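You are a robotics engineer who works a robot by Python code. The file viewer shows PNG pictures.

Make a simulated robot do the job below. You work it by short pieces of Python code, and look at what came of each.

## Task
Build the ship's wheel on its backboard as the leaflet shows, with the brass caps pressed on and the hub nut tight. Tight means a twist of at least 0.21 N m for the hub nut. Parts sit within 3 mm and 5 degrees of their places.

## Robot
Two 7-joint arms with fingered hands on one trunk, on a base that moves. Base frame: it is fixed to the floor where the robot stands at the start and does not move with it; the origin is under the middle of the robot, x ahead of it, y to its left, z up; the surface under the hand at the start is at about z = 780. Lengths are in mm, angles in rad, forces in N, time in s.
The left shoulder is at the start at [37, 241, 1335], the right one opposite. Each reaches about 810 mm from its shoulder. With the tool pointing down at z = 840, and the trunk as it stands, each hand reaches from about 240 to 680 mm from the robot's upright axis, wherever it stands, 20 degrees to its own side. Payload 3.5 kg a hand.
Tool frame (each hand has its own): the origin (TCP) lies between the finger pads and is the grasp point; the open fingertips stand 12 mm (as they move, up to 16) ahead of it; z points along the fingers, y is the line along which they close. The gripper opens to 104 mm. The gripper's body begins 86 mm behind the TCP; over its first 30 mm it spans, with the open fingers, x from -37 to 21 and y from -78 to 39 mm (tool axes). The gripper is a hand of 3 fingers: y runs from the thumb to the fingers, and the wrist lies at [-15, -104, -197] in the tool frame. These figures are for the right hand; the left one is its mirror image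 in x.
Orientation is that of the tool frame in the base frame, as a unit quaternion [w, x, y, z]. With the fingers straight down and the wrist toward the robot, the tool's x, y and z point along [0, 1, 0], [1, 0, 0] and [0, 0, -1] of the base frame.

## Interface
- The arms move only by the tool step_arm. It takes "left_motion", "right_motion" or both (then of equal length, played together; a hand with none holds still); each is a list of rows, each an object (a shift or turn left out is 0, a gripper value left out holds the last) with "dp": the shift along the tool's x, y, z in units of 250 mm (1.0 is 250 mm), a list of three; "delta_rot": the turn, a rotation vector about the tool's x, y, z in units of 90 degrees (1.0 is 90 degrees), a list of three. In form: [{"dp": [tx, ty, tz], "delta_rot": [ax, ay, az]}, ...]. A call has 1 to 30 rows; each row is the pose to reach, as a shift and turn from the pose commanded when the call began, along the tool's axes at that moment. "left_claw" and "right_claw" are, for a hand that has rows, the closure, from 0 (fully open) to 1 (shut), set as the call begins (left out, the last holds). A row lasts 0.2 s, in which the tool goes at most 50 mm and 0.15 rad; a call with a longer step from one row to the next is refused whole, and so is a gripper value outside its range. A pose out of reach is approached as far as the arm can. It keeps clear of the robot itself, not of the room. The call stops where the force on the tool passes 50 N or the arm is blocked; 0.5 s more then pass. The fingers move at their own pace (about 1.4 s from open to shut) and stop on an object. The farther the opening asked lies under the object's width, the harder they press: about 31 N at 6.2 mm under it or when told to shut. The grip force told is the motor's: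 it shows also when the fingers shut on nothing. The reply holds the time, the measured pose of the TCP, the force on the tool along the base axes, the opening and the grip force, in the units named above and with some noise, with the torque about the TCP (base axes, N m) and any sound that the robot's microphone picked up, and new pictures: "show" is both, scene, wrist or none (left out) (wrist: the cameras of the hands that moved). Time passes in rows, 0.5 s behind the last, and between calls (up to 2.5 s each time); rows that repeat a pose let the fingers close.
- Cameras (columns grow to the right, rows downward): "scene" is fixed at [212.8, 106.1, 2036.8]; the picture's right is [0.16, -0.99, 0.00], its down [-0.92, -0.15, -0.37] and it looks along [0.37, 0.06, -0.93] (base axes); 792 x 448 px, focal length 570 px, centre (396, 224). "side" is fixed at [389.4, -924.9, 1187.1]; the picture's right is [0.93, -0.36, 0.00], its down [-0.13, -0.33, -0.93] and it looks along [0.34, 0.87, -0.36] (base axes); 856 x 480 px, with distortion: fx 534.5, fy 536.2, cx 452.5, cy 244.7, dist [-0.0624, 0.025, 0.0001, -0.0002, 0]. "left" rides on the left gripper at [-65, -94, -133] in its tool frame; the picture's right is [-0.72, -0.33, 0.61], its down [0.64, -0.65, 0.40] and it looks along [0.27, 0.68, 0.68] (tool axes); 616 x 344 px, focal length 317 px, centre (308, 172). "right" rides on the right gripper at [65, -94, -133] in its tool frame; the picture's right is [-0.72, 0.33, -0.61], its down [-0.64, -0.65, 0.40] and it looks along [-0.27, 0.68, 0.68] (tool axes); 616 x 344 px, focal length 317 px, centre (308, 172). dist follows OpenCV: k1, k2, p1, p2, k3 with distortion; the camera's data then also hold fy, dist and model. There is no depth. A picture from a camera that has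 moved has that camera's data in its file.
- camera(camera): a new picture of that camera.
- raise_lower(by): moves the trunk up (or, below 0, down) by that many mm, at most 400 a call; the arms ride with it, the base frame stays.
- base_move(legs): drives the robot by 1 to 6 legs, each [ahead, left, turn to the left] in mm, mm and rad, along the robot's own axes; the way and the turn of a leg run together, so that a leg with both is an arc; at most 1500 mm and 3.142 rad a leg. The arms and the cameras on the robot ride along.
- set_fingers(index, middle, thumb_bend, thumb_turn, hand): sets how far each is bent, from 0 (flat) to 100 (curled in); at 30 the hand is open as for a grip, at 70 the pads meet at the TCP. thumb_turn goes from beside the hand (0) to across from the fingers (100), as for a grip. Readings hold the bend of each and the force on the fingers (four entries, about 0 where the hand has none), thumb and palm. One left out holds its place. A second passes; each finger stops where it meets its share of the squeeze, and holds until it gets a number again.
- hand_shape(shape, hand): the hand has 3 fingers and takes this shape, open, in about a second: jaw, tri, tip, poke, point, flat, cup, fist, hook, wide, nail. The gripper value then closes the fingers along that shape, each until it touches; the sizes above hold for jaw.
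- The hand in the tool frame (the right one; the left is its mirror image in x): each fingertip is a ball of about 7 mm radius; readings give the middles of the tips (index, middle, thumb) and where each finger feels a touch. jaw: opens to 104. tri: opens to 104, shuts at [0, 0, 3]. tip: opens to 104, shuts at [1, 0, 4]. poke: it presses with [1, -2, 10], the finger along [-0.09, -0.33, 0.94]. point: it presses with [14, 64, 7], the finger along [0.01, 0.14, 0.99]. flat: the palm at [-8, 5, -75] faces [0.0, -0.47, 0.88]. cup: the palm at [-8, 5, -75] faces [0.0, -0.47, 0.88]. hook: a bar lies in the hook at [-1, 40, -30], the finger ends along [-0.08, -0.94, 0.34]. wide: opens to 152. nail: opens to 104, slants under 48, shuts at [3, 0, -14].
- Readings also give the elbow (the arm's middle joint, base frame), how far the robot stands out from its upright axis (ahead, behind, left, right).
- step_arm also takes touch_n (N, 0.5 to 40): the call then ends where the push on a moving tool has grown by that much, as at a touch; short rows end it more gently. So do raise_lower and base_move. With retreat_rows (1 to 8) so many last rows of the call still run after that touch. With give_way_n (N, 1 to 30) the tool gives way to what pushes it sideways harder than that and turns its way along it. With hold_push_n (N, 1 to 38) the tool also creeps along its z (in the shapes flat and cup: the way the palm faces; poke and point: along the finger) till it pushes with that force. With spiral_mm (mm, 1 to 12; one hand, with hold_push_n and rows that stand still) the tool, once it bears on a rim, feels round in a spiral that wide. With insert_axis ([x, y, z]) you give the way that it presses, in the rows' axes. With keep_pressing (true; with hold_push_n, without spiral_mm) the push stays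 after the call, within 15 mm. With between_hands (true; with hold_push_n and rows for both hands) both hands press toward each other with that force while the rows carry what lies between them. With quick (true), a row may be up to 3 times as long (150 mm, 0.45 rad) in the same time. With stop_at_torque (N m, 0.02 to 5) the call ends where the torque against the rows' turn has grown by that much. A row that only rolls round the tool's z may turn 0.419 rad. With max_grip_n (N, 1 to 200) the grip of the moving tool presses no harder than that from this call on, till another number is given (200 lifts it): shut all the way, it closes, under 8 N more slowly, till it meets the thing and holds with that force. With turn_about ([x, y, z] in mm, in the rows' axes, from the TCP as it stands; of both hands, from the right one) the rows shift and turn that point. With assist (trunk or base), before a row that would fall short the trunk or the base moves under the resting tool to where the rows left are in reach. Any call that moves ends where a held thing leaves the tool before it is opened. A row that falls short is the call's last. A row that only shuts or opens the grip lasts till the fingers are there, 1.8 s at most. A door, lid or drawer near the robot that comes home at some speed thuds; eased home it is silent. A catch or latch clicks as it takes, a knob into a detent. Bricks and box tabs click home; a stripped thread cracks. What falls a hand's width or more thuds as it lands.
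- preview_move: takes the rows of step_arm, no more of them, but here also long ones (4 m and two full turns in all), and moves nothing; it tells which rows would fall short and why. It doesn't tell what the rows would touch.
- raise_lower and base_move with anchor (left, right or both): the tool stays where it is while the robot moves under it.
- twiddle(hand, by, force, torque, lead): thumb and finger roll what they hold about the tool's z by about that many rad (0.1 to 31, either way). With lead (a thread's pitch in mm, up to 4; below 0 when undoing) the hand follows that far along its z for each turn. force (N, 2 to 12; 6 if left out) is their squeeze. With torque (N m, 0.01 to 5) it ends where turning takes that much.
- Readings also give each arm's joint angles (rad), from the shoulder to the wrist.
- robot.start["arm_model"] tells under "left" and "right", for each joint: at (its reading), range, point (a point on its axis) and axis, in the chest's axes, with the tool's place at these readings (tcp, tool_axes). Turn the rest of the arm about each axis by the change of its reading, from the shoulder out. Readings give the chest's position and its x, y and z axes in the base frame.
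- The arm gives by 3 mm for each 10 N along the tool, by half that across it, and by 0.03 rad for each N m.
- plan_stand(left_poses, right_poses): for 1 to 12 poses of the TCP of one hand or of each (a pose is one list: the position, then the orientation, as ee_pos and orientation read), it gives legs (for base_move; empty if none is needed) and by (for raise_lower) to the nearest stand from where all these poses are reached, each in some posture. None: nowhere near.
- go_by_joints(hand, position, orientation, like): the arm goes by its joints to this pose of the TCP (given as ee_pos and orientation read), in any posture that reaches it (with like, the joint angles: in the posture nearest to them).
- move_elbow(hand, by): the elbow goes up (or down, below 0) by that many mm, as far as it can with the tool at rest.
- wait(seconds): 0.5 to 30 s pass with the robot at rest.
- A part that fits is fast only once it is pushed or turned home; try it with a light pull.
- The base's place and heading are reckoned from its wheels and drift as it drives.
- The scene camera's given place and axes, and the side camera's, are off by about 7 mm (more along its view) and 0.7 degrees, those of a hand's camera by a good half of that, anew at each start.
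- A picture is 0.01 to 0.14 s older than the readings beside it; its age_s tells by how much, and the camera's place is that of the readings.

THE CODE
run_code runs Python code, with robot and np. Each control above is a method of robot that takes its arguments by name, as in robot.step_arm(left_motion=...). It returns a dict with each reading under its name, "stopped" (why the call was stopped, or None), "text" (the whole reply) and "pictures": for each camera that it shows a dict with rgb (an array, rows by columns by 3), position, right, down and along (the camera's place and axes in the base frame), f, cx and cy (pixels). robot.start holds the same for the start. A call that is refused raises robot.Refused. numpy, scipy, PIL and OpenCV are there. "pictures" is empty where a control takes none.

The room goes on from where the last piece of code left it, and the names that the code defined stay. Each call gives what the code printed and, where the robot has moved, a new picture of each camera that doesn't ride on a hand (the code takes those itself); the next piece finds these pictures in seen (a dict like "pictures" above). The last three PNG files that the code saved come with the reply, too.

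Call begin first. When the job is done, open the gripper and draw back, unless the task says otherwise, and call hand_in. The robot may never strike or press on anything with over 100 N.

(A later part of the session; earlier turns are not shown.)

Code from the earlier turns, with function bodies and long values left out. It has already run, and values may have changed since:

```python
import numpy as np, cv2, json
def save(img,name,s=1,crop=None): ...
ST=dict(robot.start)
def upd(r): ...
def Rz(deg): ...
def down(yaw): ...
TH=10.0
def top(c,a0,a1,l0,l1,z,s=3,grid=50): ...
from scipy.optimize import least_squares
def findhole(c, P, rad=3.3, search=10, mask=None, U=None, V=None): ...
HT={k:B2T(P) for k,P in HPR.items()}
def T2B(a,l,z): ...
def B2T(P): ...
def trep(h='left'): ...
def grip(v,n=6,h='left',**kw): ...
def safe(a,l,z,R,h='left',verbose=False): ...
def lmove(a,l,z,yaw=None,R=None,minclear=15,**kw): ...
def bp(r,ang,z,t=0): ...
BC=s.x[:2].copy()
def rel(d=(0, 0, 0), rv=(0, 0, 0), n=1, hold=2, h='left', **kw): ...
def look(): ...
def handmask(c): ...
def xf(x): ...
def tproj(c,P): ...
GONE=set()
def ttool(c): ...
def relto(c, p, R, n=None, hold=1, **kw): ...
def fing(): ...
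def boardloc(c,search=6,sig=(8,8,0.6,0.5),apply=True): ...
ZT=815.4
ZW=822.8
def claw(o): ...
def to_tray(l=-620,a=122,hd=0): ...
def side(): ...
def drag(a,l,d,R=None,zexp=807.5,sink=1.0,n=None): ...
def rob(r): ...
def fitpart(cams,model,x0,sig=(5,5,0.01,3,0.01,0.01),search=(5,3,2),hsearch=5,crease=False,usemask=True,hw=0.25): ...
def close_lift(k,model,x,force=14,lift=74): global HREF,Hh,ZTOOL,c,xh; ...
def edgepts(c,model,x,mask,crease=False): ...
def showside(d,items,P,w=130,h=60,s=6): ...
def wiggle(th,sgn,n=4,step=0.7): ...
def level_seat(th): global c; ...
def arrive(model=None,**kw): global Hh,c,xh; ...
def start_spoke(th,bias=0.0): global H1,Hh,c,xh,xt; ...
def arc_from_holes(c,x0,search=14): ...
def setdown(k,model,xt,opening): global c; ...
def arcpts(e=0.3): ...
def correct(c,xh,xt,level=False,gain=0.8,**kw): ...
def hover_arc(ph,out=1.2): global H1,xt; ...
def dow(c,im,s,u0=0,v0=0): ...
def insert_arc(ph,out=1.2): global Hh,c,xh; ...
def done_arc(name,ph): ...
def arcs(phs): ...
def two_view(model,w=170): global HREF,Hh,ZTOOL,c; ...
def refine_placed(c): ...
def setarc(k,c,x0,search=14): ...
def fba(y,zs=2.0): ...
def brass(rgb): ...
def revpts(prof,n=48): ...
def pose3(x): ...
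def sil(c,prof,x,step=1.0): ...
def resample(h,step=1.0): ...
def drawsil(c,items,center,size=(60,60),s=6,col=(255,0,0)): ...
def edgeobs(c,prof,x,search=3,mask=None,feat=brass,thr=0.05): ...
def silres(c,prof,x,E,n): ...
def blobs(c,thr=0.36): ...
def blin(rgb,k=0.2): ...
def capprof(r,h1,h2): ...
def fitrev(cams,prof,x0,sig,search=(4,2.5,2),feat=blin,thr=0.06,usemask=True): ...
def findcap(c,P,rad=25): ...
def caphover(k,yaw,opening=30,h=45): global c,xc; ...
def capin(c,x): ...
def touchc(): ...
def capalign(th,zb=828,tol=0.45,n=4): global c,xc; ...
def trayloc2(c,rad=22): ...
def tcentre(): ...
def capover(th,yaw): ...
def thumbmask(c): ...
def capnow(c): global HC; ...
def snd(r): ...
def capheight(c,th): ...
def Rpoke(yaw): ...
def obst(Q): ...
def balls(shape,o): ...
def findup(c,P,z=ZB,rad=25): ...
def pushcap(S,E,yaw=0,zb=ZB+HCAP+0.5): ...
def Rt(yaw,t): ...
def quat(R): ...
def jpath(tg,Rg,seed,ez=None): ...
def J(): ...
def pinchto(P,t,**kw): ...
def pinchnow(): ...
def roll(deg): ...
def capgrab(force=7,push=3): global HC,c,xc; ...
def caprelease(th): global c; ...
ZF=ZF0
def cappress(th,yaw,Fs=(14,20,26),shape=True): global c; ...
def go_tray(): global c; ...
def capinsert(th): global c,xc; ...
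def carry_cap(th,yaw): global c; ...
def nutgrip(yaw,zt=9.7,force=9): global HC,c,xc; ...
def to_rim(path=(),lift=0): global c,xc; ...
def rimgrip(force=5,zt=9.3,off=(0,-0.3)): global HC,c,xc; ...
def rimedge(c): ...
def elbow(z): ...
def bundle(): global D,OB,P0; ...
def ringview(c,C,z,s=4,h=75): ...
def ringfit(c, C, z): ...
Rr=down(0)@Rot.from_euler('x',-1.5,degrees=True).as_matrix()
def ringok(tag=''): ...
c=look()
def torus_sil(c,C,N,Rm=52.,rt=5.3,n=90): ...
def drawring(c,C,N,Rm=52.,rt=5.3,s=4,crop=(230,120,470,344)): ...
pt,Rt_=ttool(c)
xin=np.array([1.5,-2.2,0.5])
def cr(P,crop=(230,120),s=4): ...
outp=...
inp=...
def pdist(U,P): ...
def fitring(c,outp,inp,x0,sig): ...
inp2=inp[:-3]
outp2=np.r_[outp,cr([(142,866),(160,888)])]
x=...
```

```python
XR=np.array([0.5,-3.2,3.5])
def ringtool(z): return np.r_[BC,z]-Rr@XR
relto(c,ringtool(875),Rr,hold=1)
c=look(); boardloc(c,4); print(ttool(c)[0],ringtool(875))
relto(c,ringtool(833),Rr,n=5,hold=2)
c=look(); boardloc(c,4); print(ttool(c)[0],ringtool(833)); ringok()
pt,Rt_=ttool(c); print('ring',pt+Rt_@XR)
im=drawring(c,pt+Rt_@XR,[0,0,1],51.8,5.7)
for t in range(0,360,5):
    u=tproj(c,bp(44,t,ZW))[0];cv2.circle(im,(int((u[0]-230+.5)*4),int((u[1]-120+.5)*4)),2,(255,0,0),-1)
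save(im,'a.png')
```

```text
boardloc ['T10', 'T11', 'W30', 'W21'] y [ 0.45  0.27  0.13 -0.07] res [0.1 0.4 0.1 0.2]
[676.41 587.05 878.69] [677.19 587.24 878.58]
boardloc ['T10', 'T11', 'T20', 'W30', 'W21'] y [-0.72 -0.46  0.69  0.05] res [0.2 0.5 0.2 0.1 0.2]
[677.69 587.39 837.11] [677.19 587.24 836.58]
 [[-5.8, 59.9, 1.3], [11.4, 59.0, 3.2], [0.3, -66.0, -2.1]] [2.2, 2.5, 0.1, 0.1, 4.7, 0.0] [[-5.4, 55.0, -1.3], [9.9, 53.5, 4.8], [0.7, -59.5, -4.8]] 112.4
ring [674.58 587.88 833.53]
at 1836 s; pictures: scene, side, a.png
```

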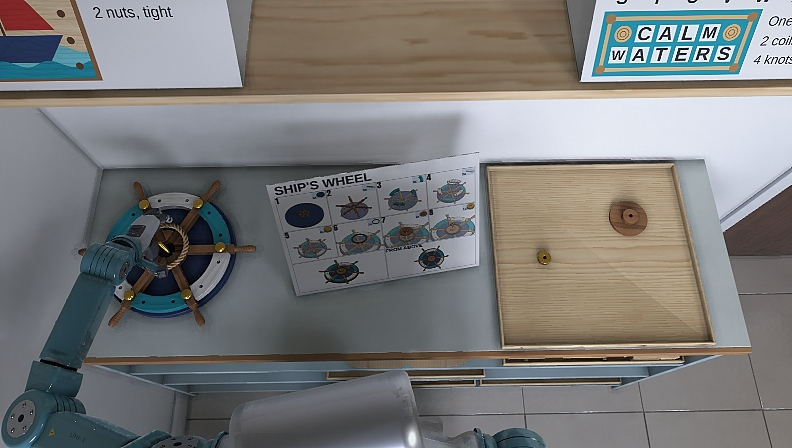

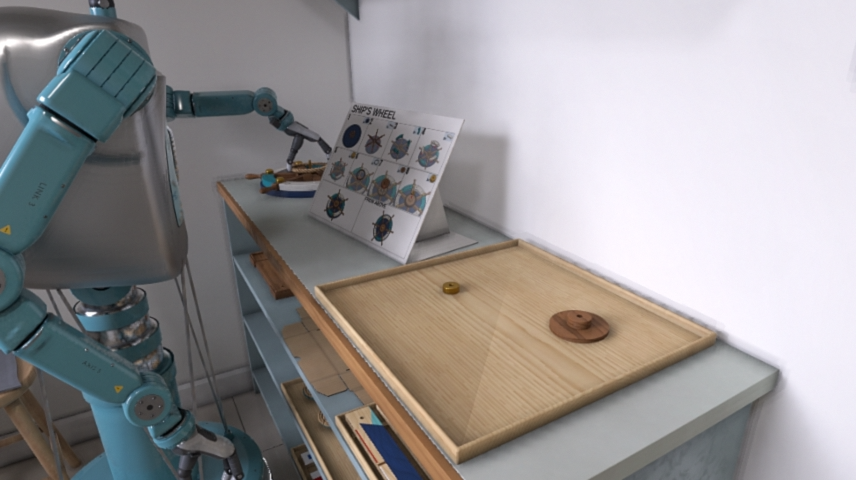

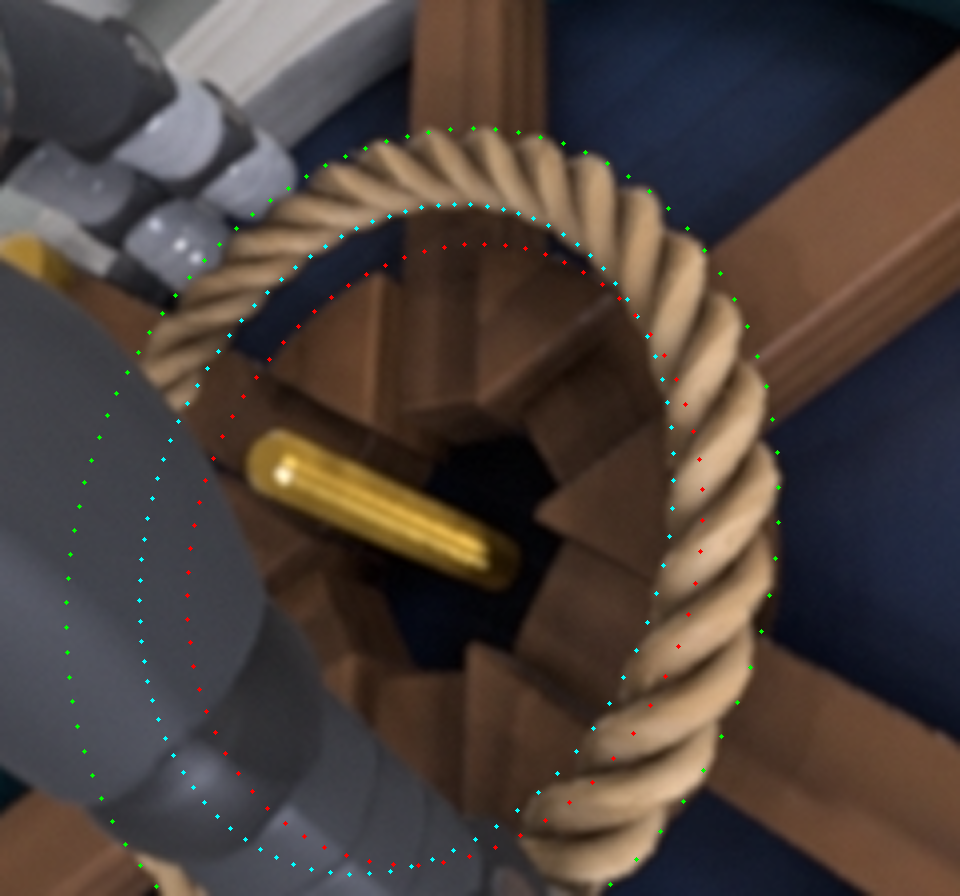

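```python
r=rel((-0.4,-0.1,-8),n=4,hold=1,touch_n=2); print(r['stopped']); trep()
c=look(); boardloc(c,4); pt,Rt_=ttool(c); print('ring',pt+Rt_@XR)
d=BC-(pt+Rt_@XR)[:2]
r=rel((d[0],d[1],-7),n=7,hold=0,touch_n=1.5); print(r['stopped']); trep(); ringok()
c=look(); boardloc(c,4); pt,Rt_=ttool(c); print('ring',pt+Rt_@XR)
im=drawring(c,np.r_[BC,ZT+5.7],[0,0,1],51.8,5.7)
save(im,'a.png')
```

```text
None
p [678.17 588.1  828.9 ] yaw 0.1 z [ 0.02  0.   -1.  ] F [0.45 0.62 0.2 ] T [-0.   -0.01  0.04] open 112.4 grip 5.3 elb [ 294.  649. 1039.]
boardloc ['T10', 'T11', 'T20', 'W30', 'W21'] y [-0.2   0.07 -0.78 -0.09] res [0.1 0.3 0.2 0.2 0.3]
ring [674.66 587.87 826.04]
stopped in row 7 (left hand): the force on the tool changed by as much as was asked; the commanded pose now lies on the row's line, as far along as the tool got
p [678.03 587.91 826.  ] yaw 0.2 z [ 0.03  0.   -1.  ] F [0.48 0.3  0.3 ] T [ 0.02 -0.06  0.  ] open 112.4 grip 4.5 elb [ 294.  646. 1037.]
 [[-5.8, 59.9, 1.3], [11.4, 59.0, 3.2], [0.3, -66.0, -2.1]] [2.3, 2.5, 0.0, 0.0, 4.6, 0.1] [[-4.8, 55.0, -1.4], [9.1, 53.4, 4.1], [1.2, -59.6, -4.0]] 112.4
boardloc ['T10', 'T11', 'T20', 'W30', 'W21'] y [ 1.04 -0.58  0.1  -0.  ] res [0.2 0.4 0.2 0.1 0.2]
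ring [674.31 587.96 822.1 ]
at 1839 s; pictures: scene, side, a.png
```

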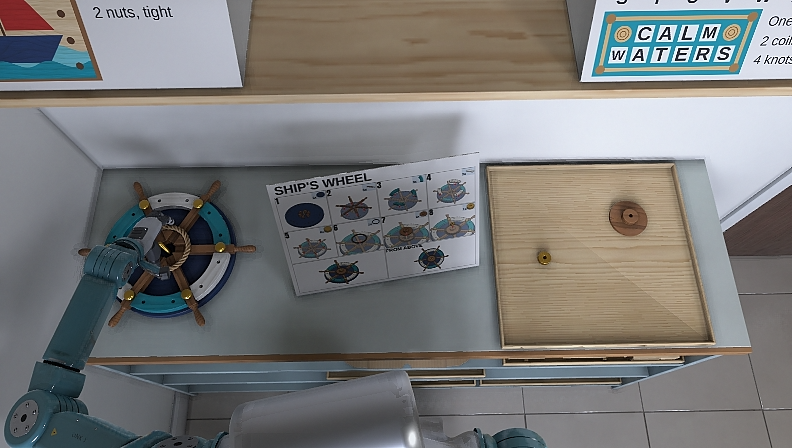

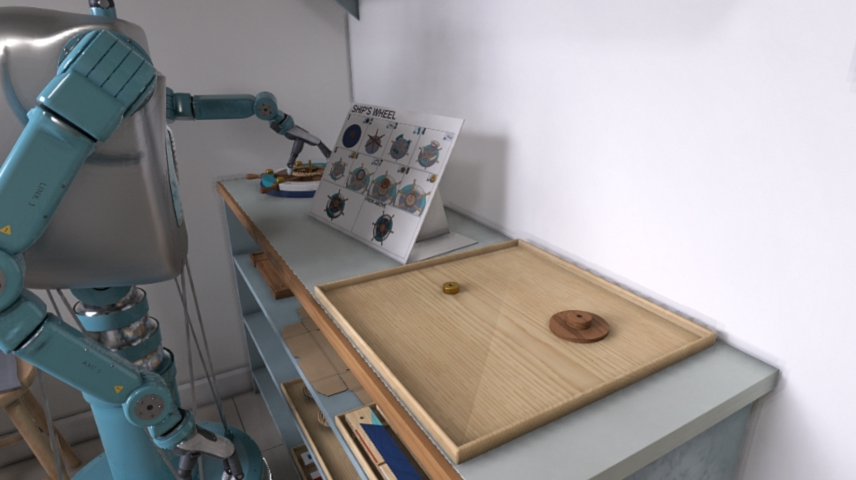

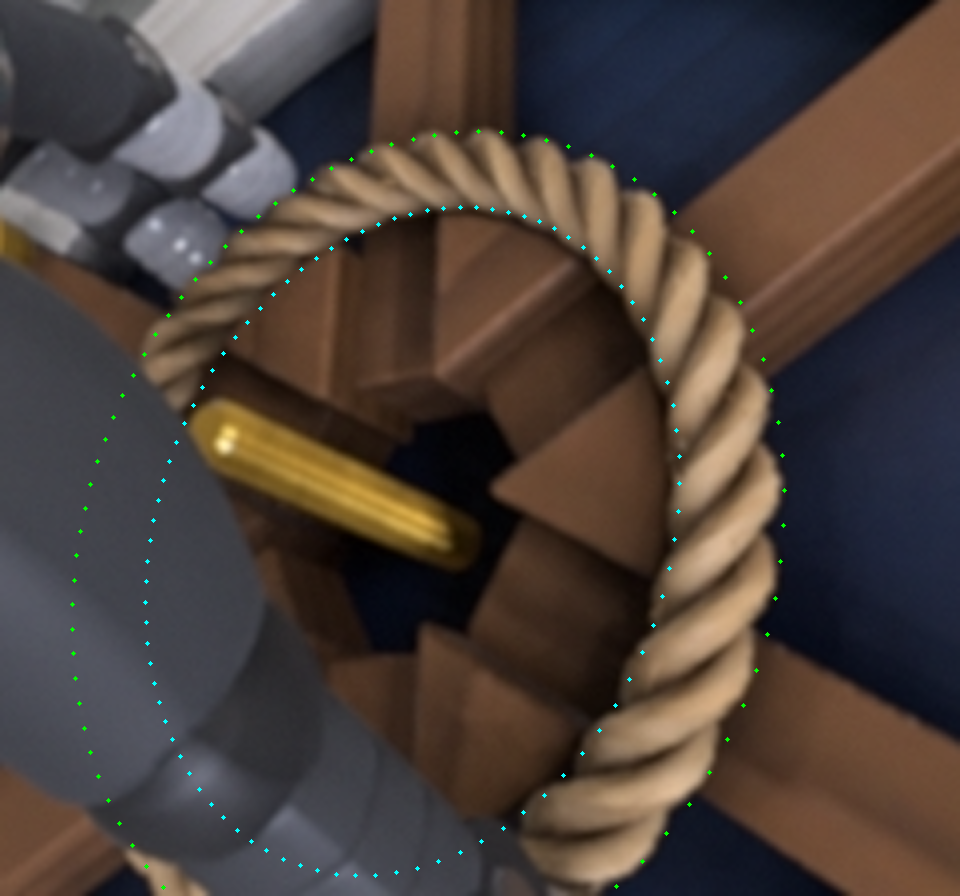

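```python
r=rel((0,0,-0.7),n=1,hold=1)
grip(0.14,5); fing(); trep()
rel((0,0,20),n=5,hold=0); rel((0,0,35),n=2,hold=0)
lmove(660,620,890,0,hold=2); print(J())
c=look(); boardloc(c,4)
u=tproj(c,np.r_[BC,ZT+5.7])[0];crop=(int(u[0]-110),int(u[1]-110),int(u[0]+110),min(344,int(u[1]+110)));print(crop)
save(drawring(c,np.r_[BC,ZT+5.7],[0,0,1],51.8,5.7,4,crop),'a.png')
save(top(c,BC[0]-90,BC[0]+90,BC[1]-90,BC[1]+90,ZW,4),'b.png')
GONE.add('ring') if isinstance(GONE,set) else GONE.append('ring')
```

```text
tips [[-5.5, 70.7, -6.2], [10.5, 71.3, -3.6], [0.7, -72.9, -5.9]] ff [0.1, 0.1, 0.0, 0.1, 0.1, 0.1] open 130.4 grip 0.1
p [677.17 587.93 824.8 ] yaw -0.2 z [ 0.03  0.   -1.  ] F [0.62 0.48 0.3 ] T [-0.01  0.   -0.01] open 130.4 grip 0.1 elb [ 293.  647. 1037.]
[ 0.68  1.29 -0.48  1.66  1.17 -1.    0.26] [ 278.  667. 1074.]
None
boardloc ['T10', 'T11', 'T21', 'W20', 'W21'] y [-1.04 -0.03  0.25  0.05] res [0.1 0.1 0.1 0.1 0.2]
(288, 112, 508, 332)
at 1844 s; pictures: scene, side, a.png, b.png
```

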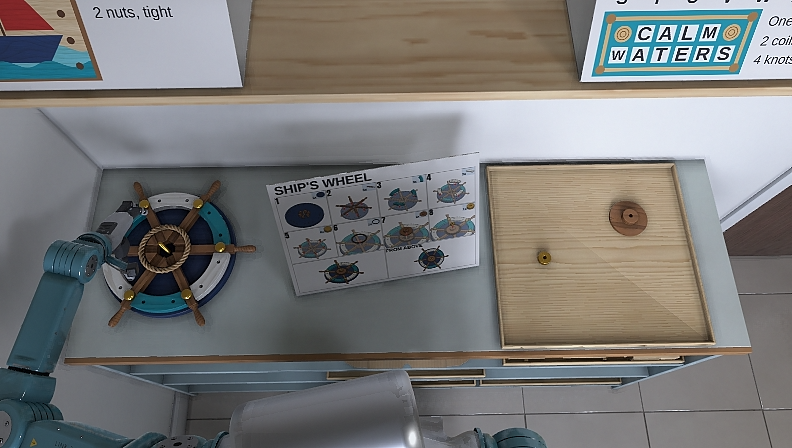

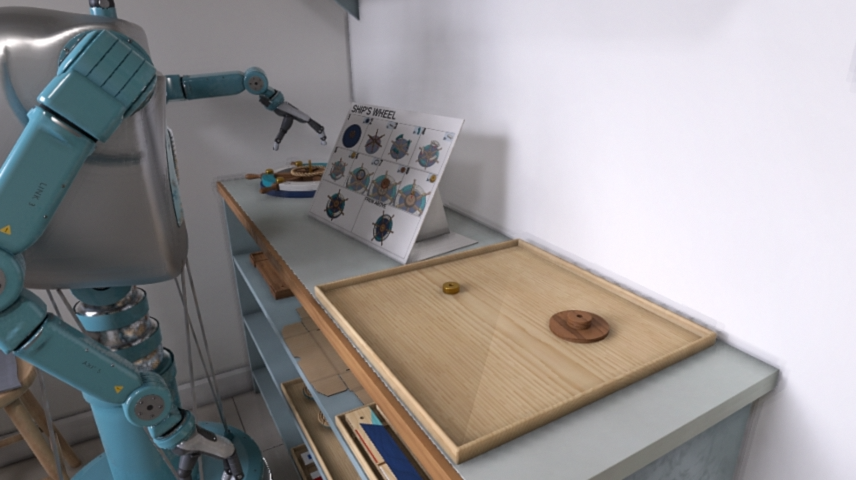

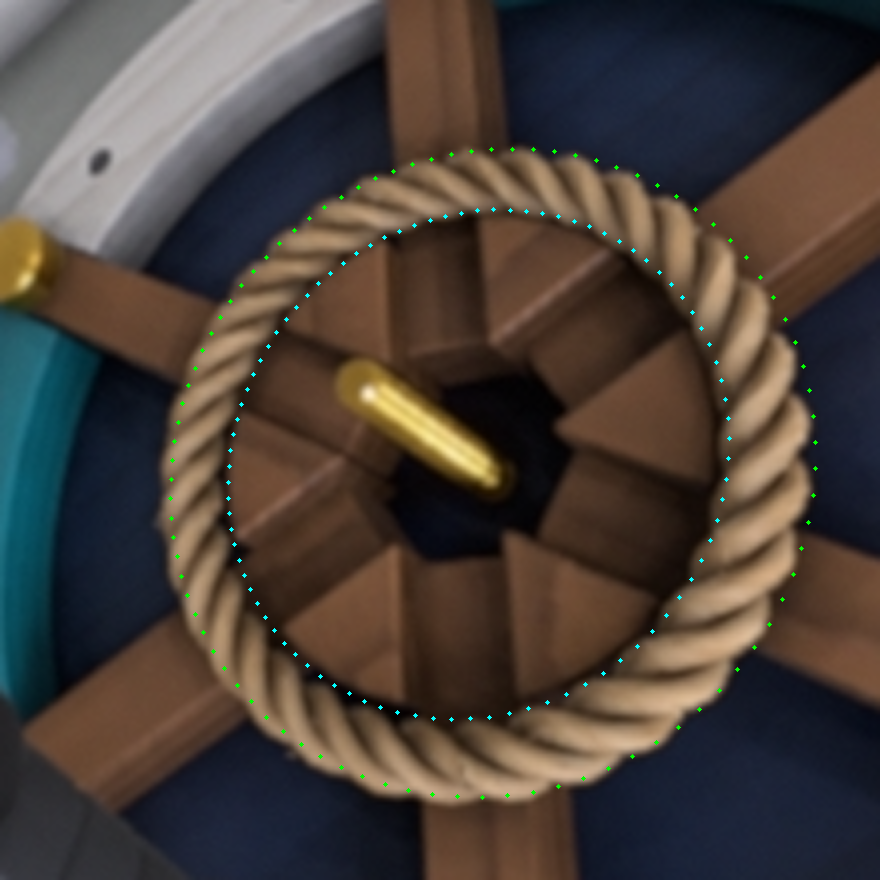

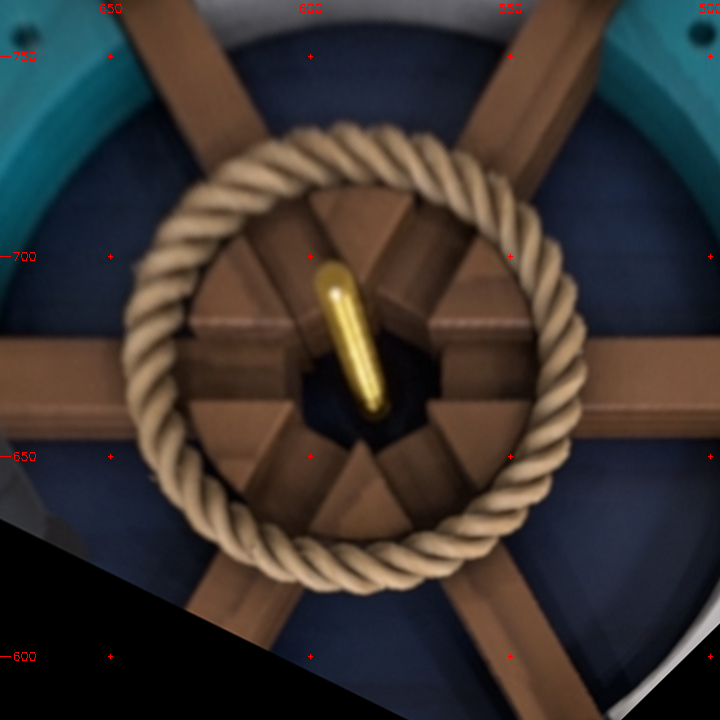

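```python
c0=c
upd(robot.hand_shape(shape='tip',hand='left'))
STV=[c0]
for (a,l,z,yw) in [(660,620,895,0),(700,640,895,-20),(650,560,895,15),(690,600,885,0)]:
    lmove(a,l,z,yw,hold=2); c=look(); boardloc(c,4); 
    c['pos_T']=B2T(c['position']); c['TH']=TH; c['frame']=(TH,np.array(T2B(0,0,0))); STV.append(c); print(J())
    c['m2']=handmask(c)
    for rs in (4.0,):
        STUD=[(rs,-25),(rs,-3.5),(rs*0.87,-1.75),(rs*0.5,-0.45),(0.3,0)]
        x,ne,rms=fitrev(c,STUD,[BC[0],BC[1],855],(2,2,3,0.002,0.002)); print(x,ne,rms); c['x']=x
    c['im']=drawsil(c,[(STUD,x)],tproj(c,np.r_[BC,845])[0],(70,70),5)
save(np.hstack([c['im'] for c in STV[1:]]),'a.png')
```

```text
boardloc ['T10', 'T11', 'T21', 'W20', 'W21'] y [0.06 0.62 0.29 0.11] res [0.1 0.1 0.1 0.1 0. ]
[ 0.69  1.29 -0.47  1.64  1.2  -1.01  0.23] [ 280.  668. 1079.]
None
[670.08 586.64 861.78  -0.     0.  ] 63 0.2878038821082418
boardloc ['T10', 'T11', 'T21', 'W20', 'W21'] y [-0.28  0.3   0.06 -0.09] res [0.2 0.1 0.2 0.2 0.1]
[ 0.95  1.07 -0.49  1.22  1.4  -1.16 -0.47] [ 336.  637. 1055.]
None
[665.22 590.04 872.66  -0.     0.  ] 72 0.3283577233045104
boardloc ['T10', 'T11', 'W30', 'W21'] y [ 0.66 -0.1  -0.16 -0.03] res [0.1 0.2 0.1 0.1]
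[ 0.71  1.21 -0.51  1.91  0.84 -1.26  0.81] [ 292.  656. 1056.]
None
[674.53 588.52 855.29  -0.    -0.  ] 62 0.47688870094440783
boardloc ['T10', 'T11', 'W21'] y [0.22 0.04 0.22 0.09] res [0.1 0.1 0.1]
[ 0.81  1.14 -0.52  1.57  1.09 -1.08  0.23] [ 310.  648. 1049.]
None
[665.78 582.45 871.96  -0.     0.  ] 73 0.32896476646629685
at 1849 s; pictures: scene, side, a.png
```

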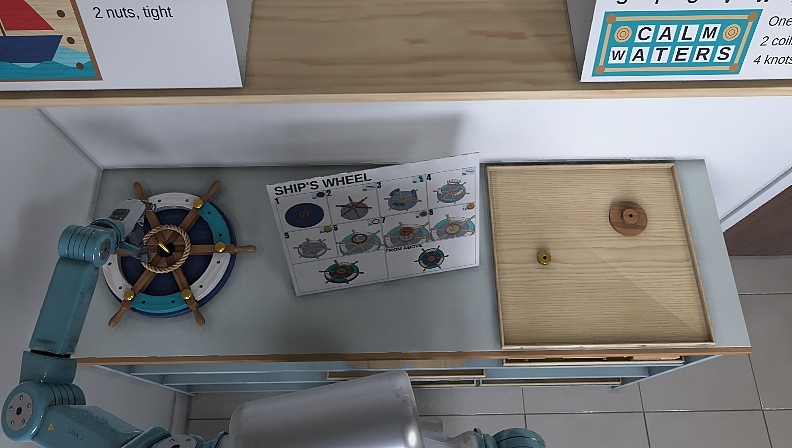

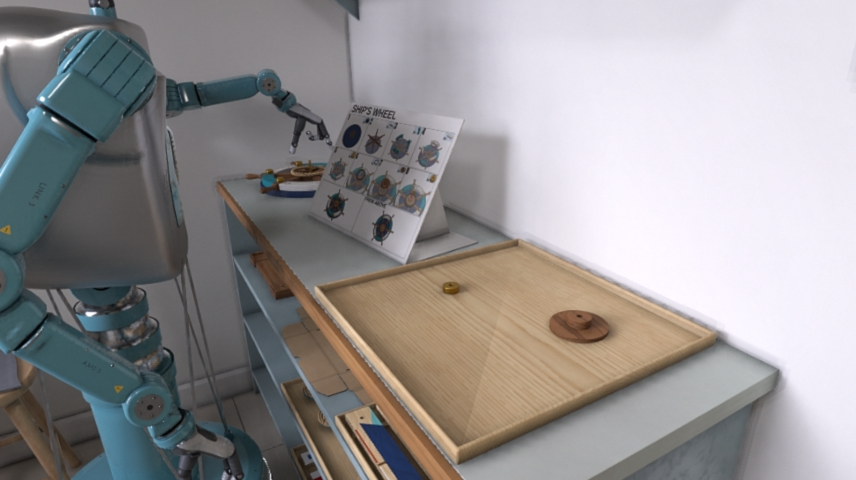

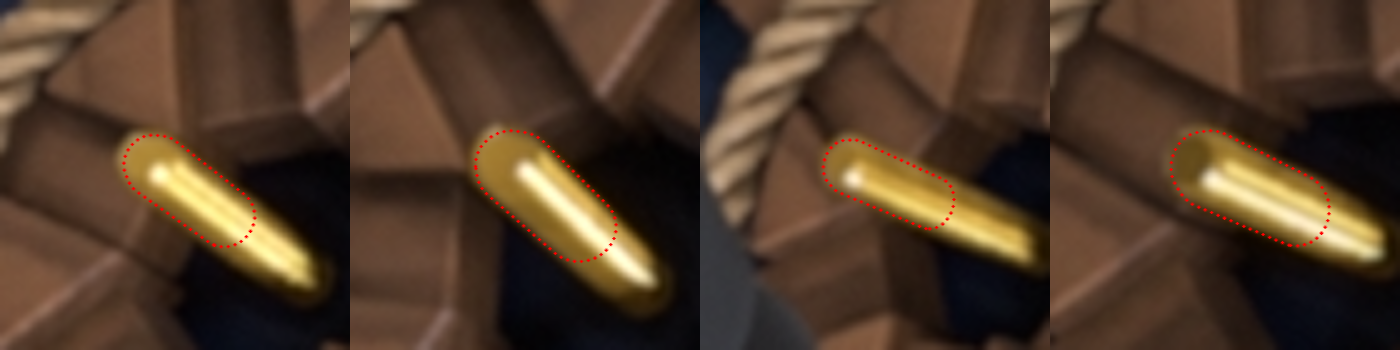

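```python
def reframe(c):
    d=dict(c);Rq=Rz(TH-c['TH']);d['position']=T2B(*c['pos_T'])
    for k in('right','down','along'): d[k]=Rq@np.array(c[k])
    return d
cs=[reframe(c) for c in STV[1:]]
for rs in (4.0,4.25,4.5,4.75):
  for f in (1.0,2.0):
    STUD=[(rs,-25),(rs,-f),(rs-0.3*f,-0.3*f),(rs-f,0)]
    x,ne,rms=fitrev(cs,STUD,[BC[0],BC[1],853],(2,2,3,0.002,0.002)); print(rs,f,x,ne,round(rms,3))
save(np.hstack([drawsil(c,[],tproj(c,np.r_[BC,845])[0],(50,50),7) for c in cs]),'a.png')
```

```text
4.0 1.0 [673.98 587.9  853.69  -0.     0.  ] 258 0.489
4.0 2.0 [673.96 587.89 854.6    0.    -0.  ] 256 0.513
4.25 1.0 [674.03 587.94 853.    -0.     0.  ] 269 0.428
4.25 2.0 [674.06 587.95 853.89  -0.     0.  ] 262 0.395
4.5 1.0 [674.06 587.96 852.39  -0.    -0.  ] 279 0.475
4.5 2.0 [674.07 587.96 853.26  -0.    -0.  ] 272 0.467
4.75 1.0 [674.1  588.   851.75   0.    -0.  ] 290 0.634
4.75 2.0 [674.12 588.   852.64   0.    -0.  ] 282 0.615
at 1849 s; pictures: a.png
```

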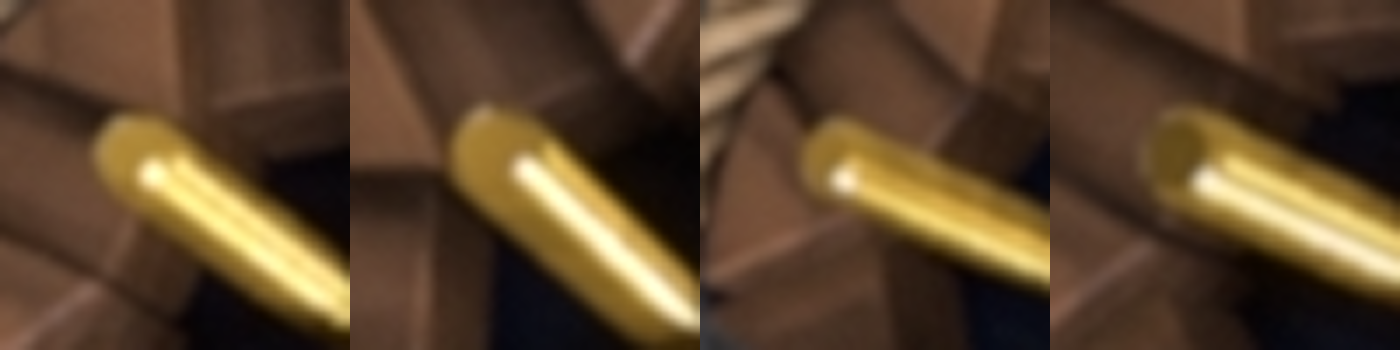

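```python
STC=np.array([674.05,587.95,853.5])
lmove(640,500,900,0); print(J())
grip(claw(50),1)
to_tray(-620,122); print(J())
lmove(660,-360,930,10,hold=2); c=look(); trayloc2(c); c=look(); trayloc2(c,8)
save(c,'a.png',2)
for yw in (-30,-15,0,15): print(yw,safe(745,-485,803,down(yw)))
```

```text
[ 0.75  1.19 -0.56  2.01  0.91 -1.23  0.66] [ 298.  653. 1056.]
None
base [ 118.16 -641.52   -0.04] None 
[ 0.83  1.17 -0.55  2.46  0.91 -1.58  1.  ] [ 305. -128. 1057.]
None
trayloc ['hub'] shift [ 0.17 -3.42] dth 0.00 res 0.00
trayloc ['hub'] shift [0. 0.] dth 0.00 res 0.00
-30 (True, 'table', 71, array([ 1.06,  0.51, -0.94,  1.38,  0.86, -1.03,  0.15]))
-15 (True, 'table', 71, array([ 1.03,  0.48, -0.93,  1.45,  0.62, -1.13,  0.51]))
0 (True, 'table', 71, array([ 1.02,  0.43, -0.93,  1.47,  0.43, -1.27,  0.81]))
15 (True, 'table', 71, array([ 1.03,  0.36, -0.95,  1.45,  0.3 , -1.42,  1.06]))
at 1859 s; pictures: scene, side, a.png
```

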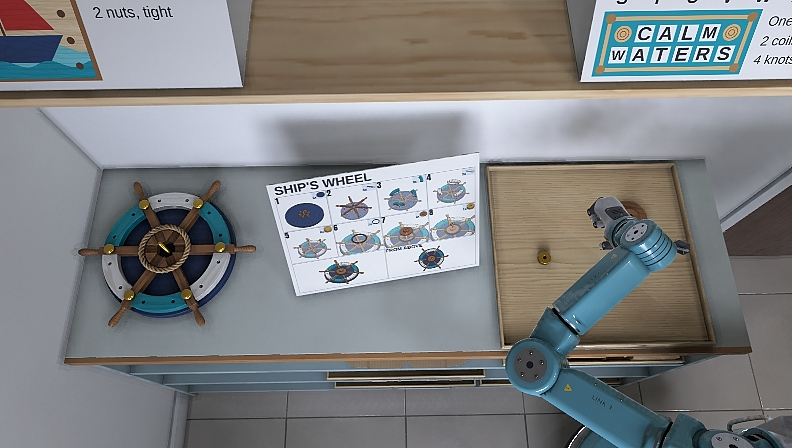

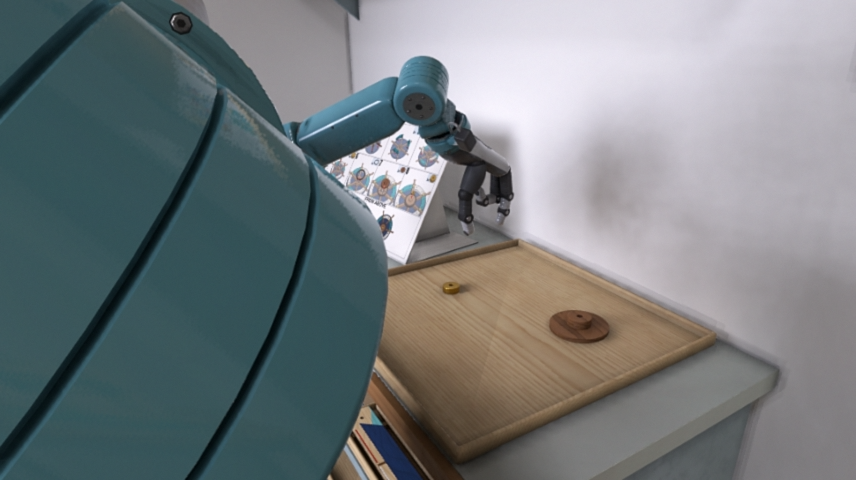

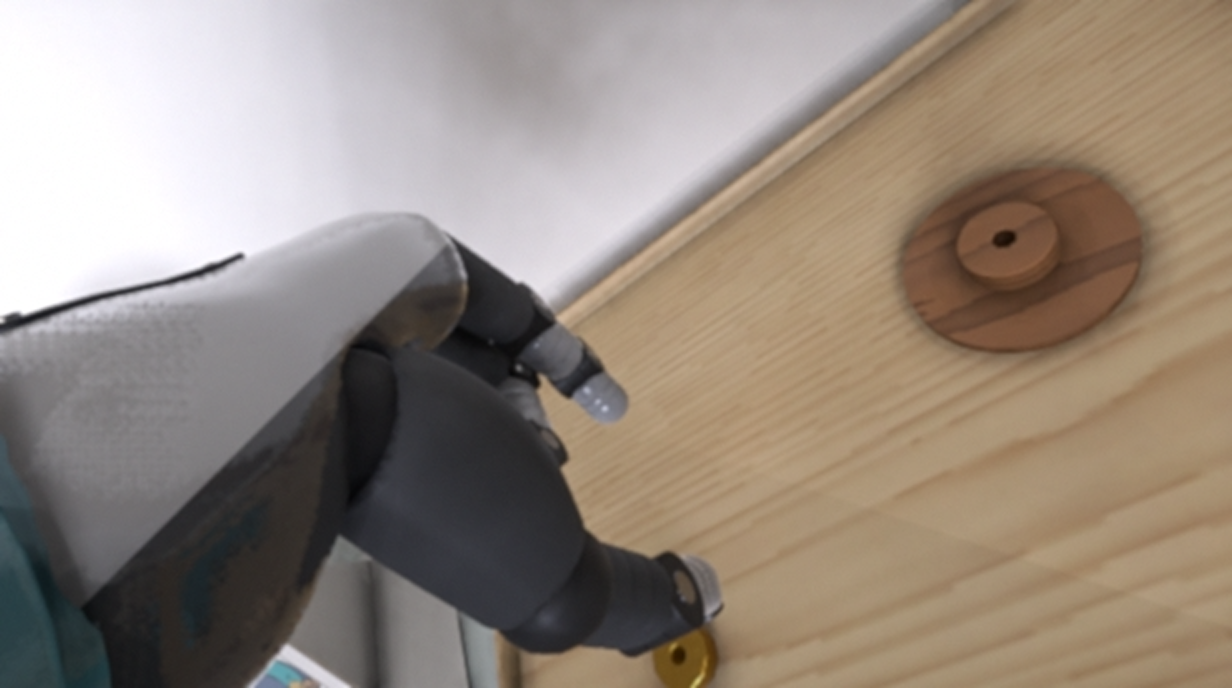

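```python
HV=[];ims=[]
for (a,l,z,yw) in [(720,-440,870,0),(770,-450,850,-20),(735,-480,845,0)]:
    lmove(a,l,z,yw,hold=2); c=look(); HV.append(c)
    d=findhole(c,T2B(*HT['hub']),4.3,6); c['hole']=d; print(B2T(d['P']),d['r'],d['score'])
    im=top(c,745-55,745+55,-485-55,-485+55,805,4,0)
    for rr in (4.3,18): cv2.circle(im,(int((55-(B2T(d['P'])[1]+485))*4),int((55-(B2T(d['P'])[0]-745))*4)),int(rr*4),(0,255,0),1)
    ims.append(im)
save(np.hstack(ims),'a.png'); save(c,'b.png',2); fing()
def rayT(c,uv):
    d=np.array(c['along'])+(uv[0]-c['cx'])/c['f']*np.array(c['right'])+(uv[1]-c['cy'])/c['f']*np.array(c['down']);d/=np.linalg.norm(d);return c['position'],d
def trian(obs):
    A_=np.zeros((3,3));b_=np.zeros(3)
    for c,uv in obs:
        o,d=rayT(c,uv);M=np.eye(3)-np.outer(d,d);A_+=M;b_+=M@o
    return B2T(np.linalg.solve(A_,b_))
print(trian([(c,c['hole']['uv']) for c in HV]))
```

```text
[ 746.83 -485.18  804.86] 4.4479814 0.6934082508087158
[ 744.1  -484.85  804.86] 4.4184713 0.7963407039642334
[ 745.77 -484.23  804.86] 4.42789 0.7114255428314209
tips [[-0.3, 32.1, 4.6], [9.0, -3.0, -46.9], [0.3, -33.6, 2.5]] ff [0.0, 0.0, 0.0, 0.0, 0.0, 0.0] open 49.6 grip 0.0
[ 743.54 -485.27  808.43]
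at 1863 s; pictures: scene, side, a.png, b.png
```

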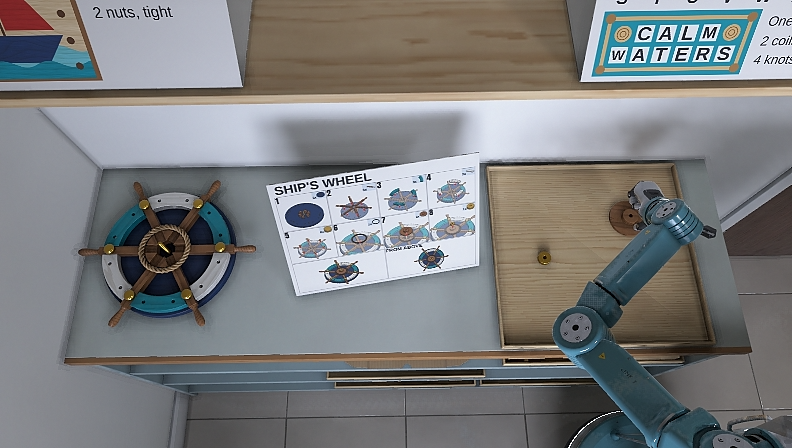

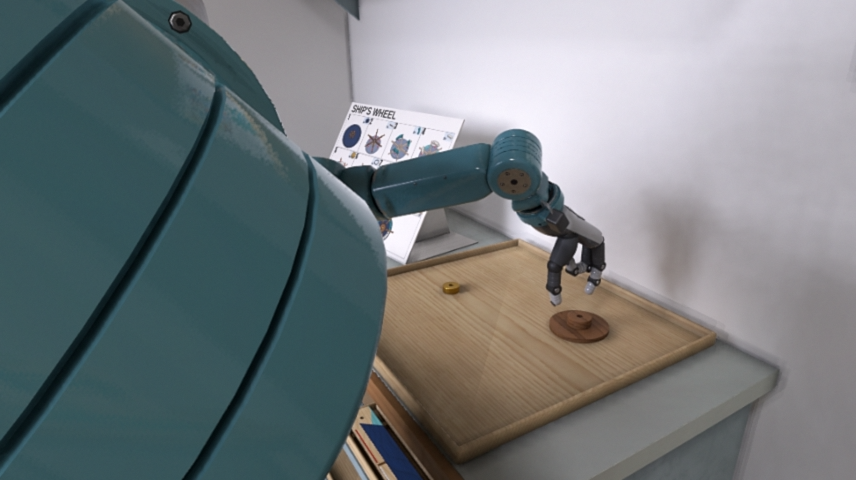

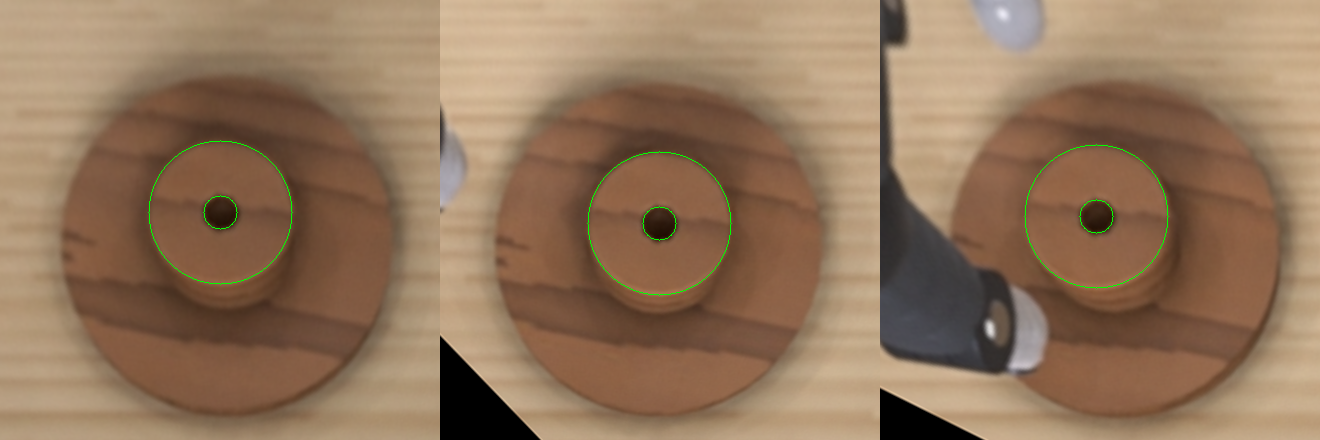

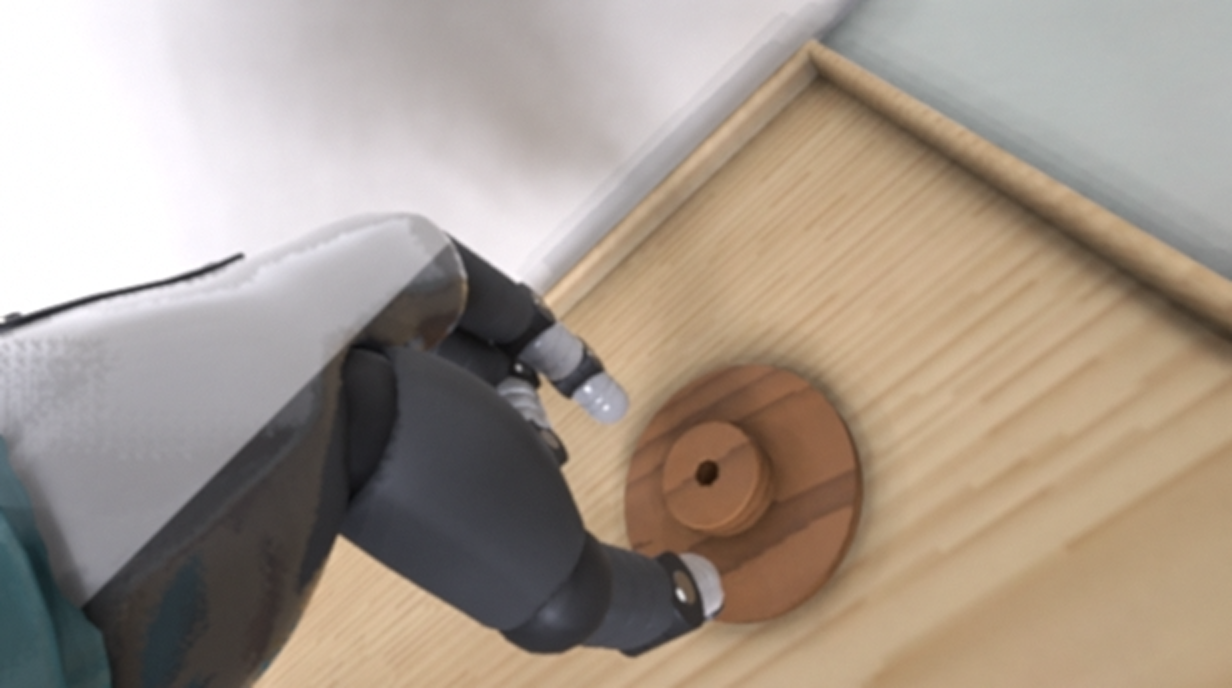

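```python
ZH=805.6
def hubhole(c,P,search=5):
    d=findhole(c,T2B(*P),4.4,search); return B2T(d['P']),d
H=hubhole(c,(745.3,-484.7,ZH))[0]; print(H)
R0_=down(0)
relto(c,np.r_[H[:2],822]-R0_@[0,-0.5,0],R0_,hold=2)
c=look(); H=hubhole(c,H)[0]; print(H,capin(c,H))
relto(c,np.r_[H[:2],810]-R0_@[0,-0.5,0],R0_,n=3,hold=2)
c=look(); H=hubhole(c,H)[0]; print(H,capin(c,H))
e=ttool(c)[1]@((capin(c,H)-[0,-0.5,0])*[1,1,0])
r=rel((e[0]*.8,e[1]*.8,-9),n=6,hold=0,touch_n=2.5); print(r['stopped']); trep(); fing(); print(ST['left_touch'])
c=look(); H=hubhole(c,H)[0]; print(H,capin(c,H),ttool(c)[0]); save(c,'b.png',4,crop=(220,140,420,320))
```

```text
[ 745.32 -484.48  805.6 ]
[ 743.77 -485.89  805.6 ] [ 0.01 -1.39 15.37]
[ 743.23 -485.62  805.6 ] [-0.36 -0.71  4.13]
stopped in row 6 (left hand): the force on the tool changed by as much as was asked; the commanded pose now lies on the row's line, as far along as the tool got
p [ 744.61 -486.12  806.6 ] yaw 0.3 z [ 0.01 -0.   -1.  ] F [0.21 0.47 0.4 ] T [-0.01  0.01  0.01] open 49.5 grip 0.0 elb [ 425. -294.  977.]
tips [[-0.3, 32.1, 4.6], [9.0, -3.0, -46.9], [0.3, -33.6, 2.5]] ff [0.0, 0.0, 0.0, 0.0, 0.5, 0.0] open 49.5 grip 0.0
[None, None, [-3.9, -36.9, 11.7]]
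[ 745.09 -485.23  805.6 ] [1.19 0.45 0.82] [ 744.64 -486.42  806.42]
at 1867 s; pictures: scene, side, b.png
```

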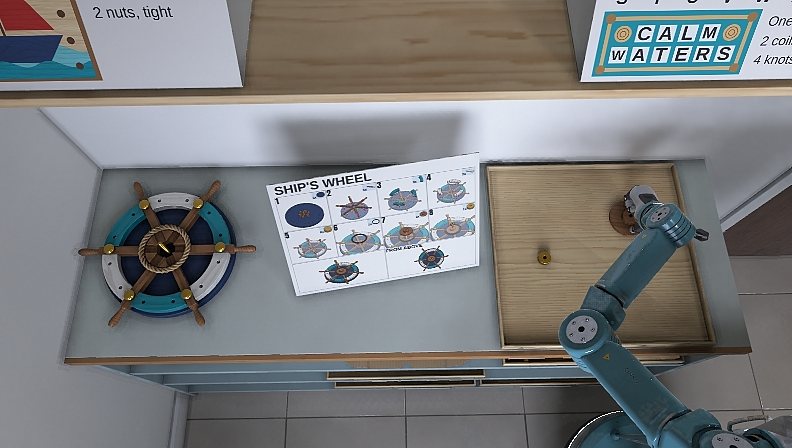

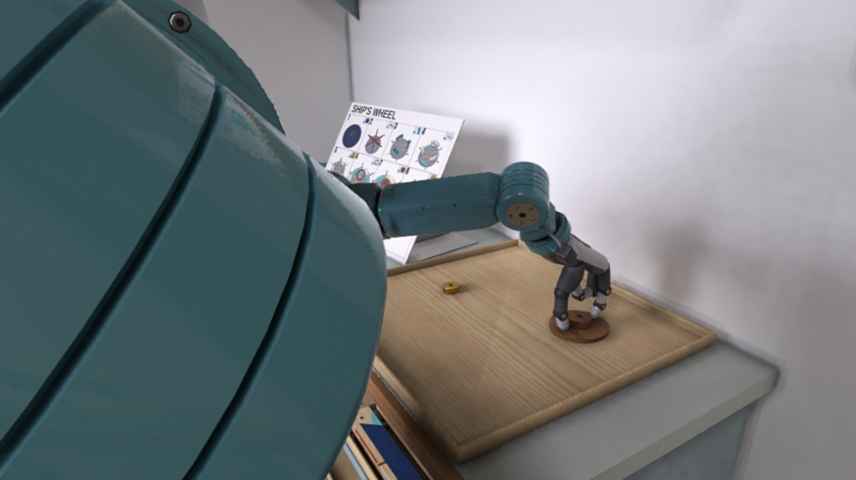

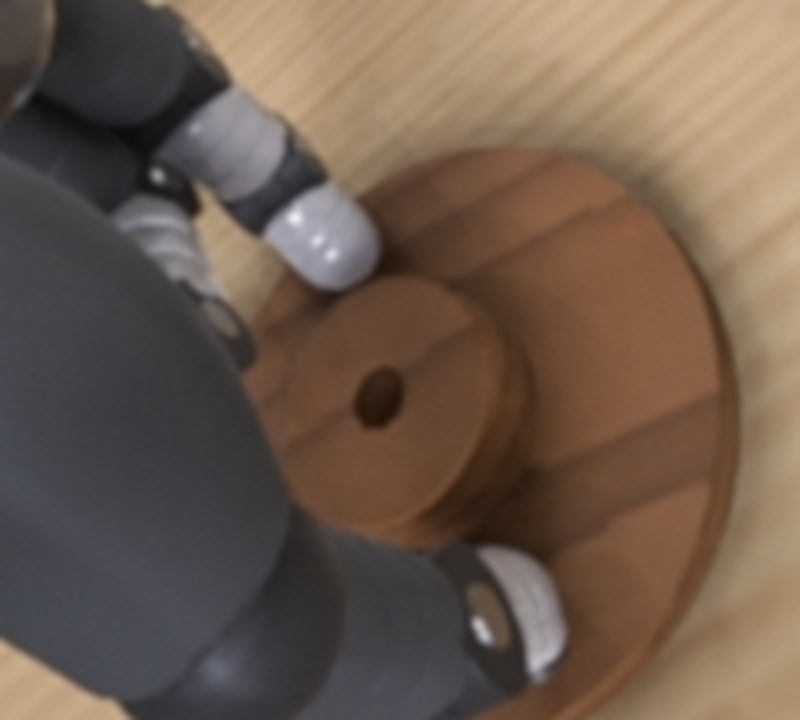

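```python
def circ(C,r,z,n=360):
    t=np.linspace(0,2*np.pi,n,endpoint=False);return np.c_[C[0]+r*np.cos(t),C[1]+r*np.sin(t),np.full(n,z)]
cB=c;crop=(220,140)
top_disc=cr([(420,163),(510,147),(580,160),(640,198),(690,265),(714,340),(719,400),(713,480),(690,560),(650,635),(590,700),(255,325)],crop)
bot_disc=cr([(736,385),(739,420),(733,490),(712,560),(680,620),(640,672)],crop)
boss_top=cr([(405,274),(455,287),(484,330),(490,375),(475,435),(440,492),(385,525),(300,355),(345,298)],crop)
boss_bot=cr([(534,400),(528,450),(505,495)],crop)
hole=findhole(c,T2B(*H),4.4,4)['uv']
def f(x):
    C=x[:2];rd,zd,rb,zb=x[2:]
    return np.r_[pdist(tproj(c,circ(C,rd,zd,720)),top_disc),pdist(tproj(c,circ(C,rd,ZF,720)),bot_disc),pdist(tproj(c,circ(C,rb,zb,720)),boss_top)*.7,pdist(tproj(c,circ(C,rb,zd,720)),boss_bot)*.3,(tproj(c,np.r_[C,zb])[0]-hole)*3]
s=least_squares(f,[744,-486,43,792,18,806]);print(s.x,np.abs(s.fun).max())
x=s.x;im=cv2.resize(c['rgb'][140:320,220:420],None,fx=4,fy=4,interpolation=cv2.INTER_CUBIC)
for rr,z in((x[2],x[3]),(x[2],ZF),(x[4],x[5]),(x[4],x[3])):
    for u in tproj(c,circ(x,rr,z,72)): cv2.circle(im,(int((u[0]-220+.5)*4),int((u[1]-140+.5)*4)),1,(0,255,0),-1)
save(im,'a.png'); print(capin(c,np.r_[x[:2],x[5]]))
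```

```text
[ 745.99 -484.61   44.68  790.84   18.1   804.35] 0.9104039733111162
[1.81 1.35 2.07]
at 1867 s; pictures: a.png
```

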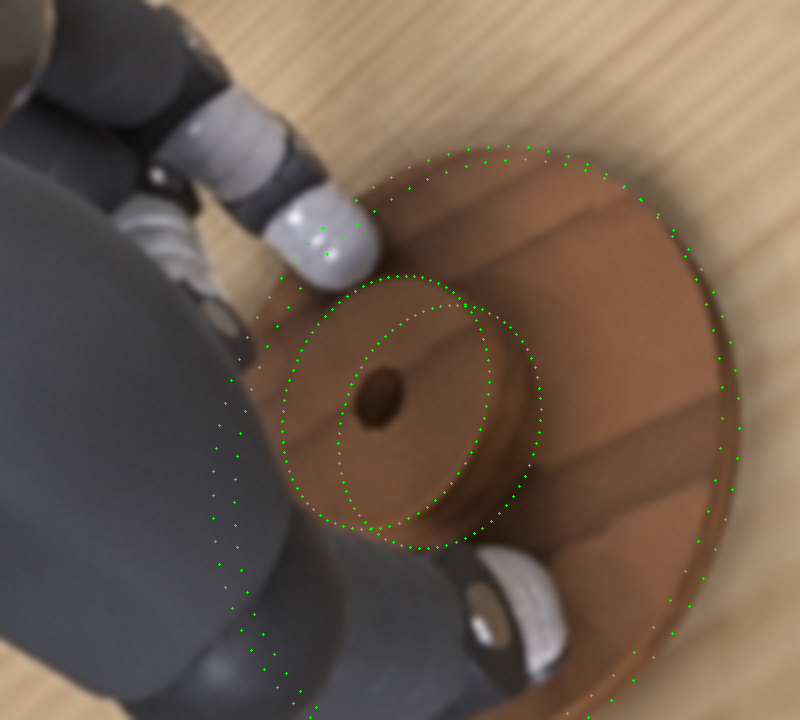

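```python
rel((0,0.4,0.3),n=1,hold=1)
grip(1.0,8,max_grip_n=6); fing(); print(ST['left_touch']); trep()
c1=look()
rel((0,0,4),n=2,hold=0); r=rel((0,0,10),n=3,hold=3); fing(); print(ST['left_touch'],snd(r)); trep()
c=look()
save(np.hstack([c1['rgb'][140:320,220:420],c['rgb'][140:320,220:420]]),'b.png',3.5)
s_=side(); save(s_,'a.png',7,crop=(520,270,640,360))
```

```text
tips [[0.2, 20.1, 4.0], [8.9, -4.0, -55.8], [0.1, -23.8, 2.5]] ff [5.7, 0.0, 0.0, 0.1, 5.7, 0.0] open 31.3 grip 5.6
[[-1.3, 16.2, 4.1], None, [1.2, -19.6, 3.8]]
p [ 745.2  -486.25  805.2 ] yaw 0.4 z [ 0.01 -0.   -1.  ] F [-0.35 -0.64  0.6 ] T [ 0.    0.01 -0.01] open 31.3 grip 5.6 elb [ 425. -294.  977.]
tips [[0.2, 20.1, 4.0], [8.6, -1.9, -58.2], [0.1, -23.8, 2.5]] ff [5.6, 0.0, 0.0, 0.0, 5.4, 0.0] open 31.3 grip 5.4
[[-1.4, 16.1, 4.1], None, [1.0, -19.0, 3.0]] []
p [ 744.03 -485.06  819.2 ] yaw 0.4 z [ 0.01 -0.   -1.  ] F [-0.07 -0.29 -0.6 ] T [0.02 0.03 0.01] open 31.3 grip 5.4 elb [ 427. -291.  975.]
at 1871 s; pictures: scene, side, b.png, a.png
```

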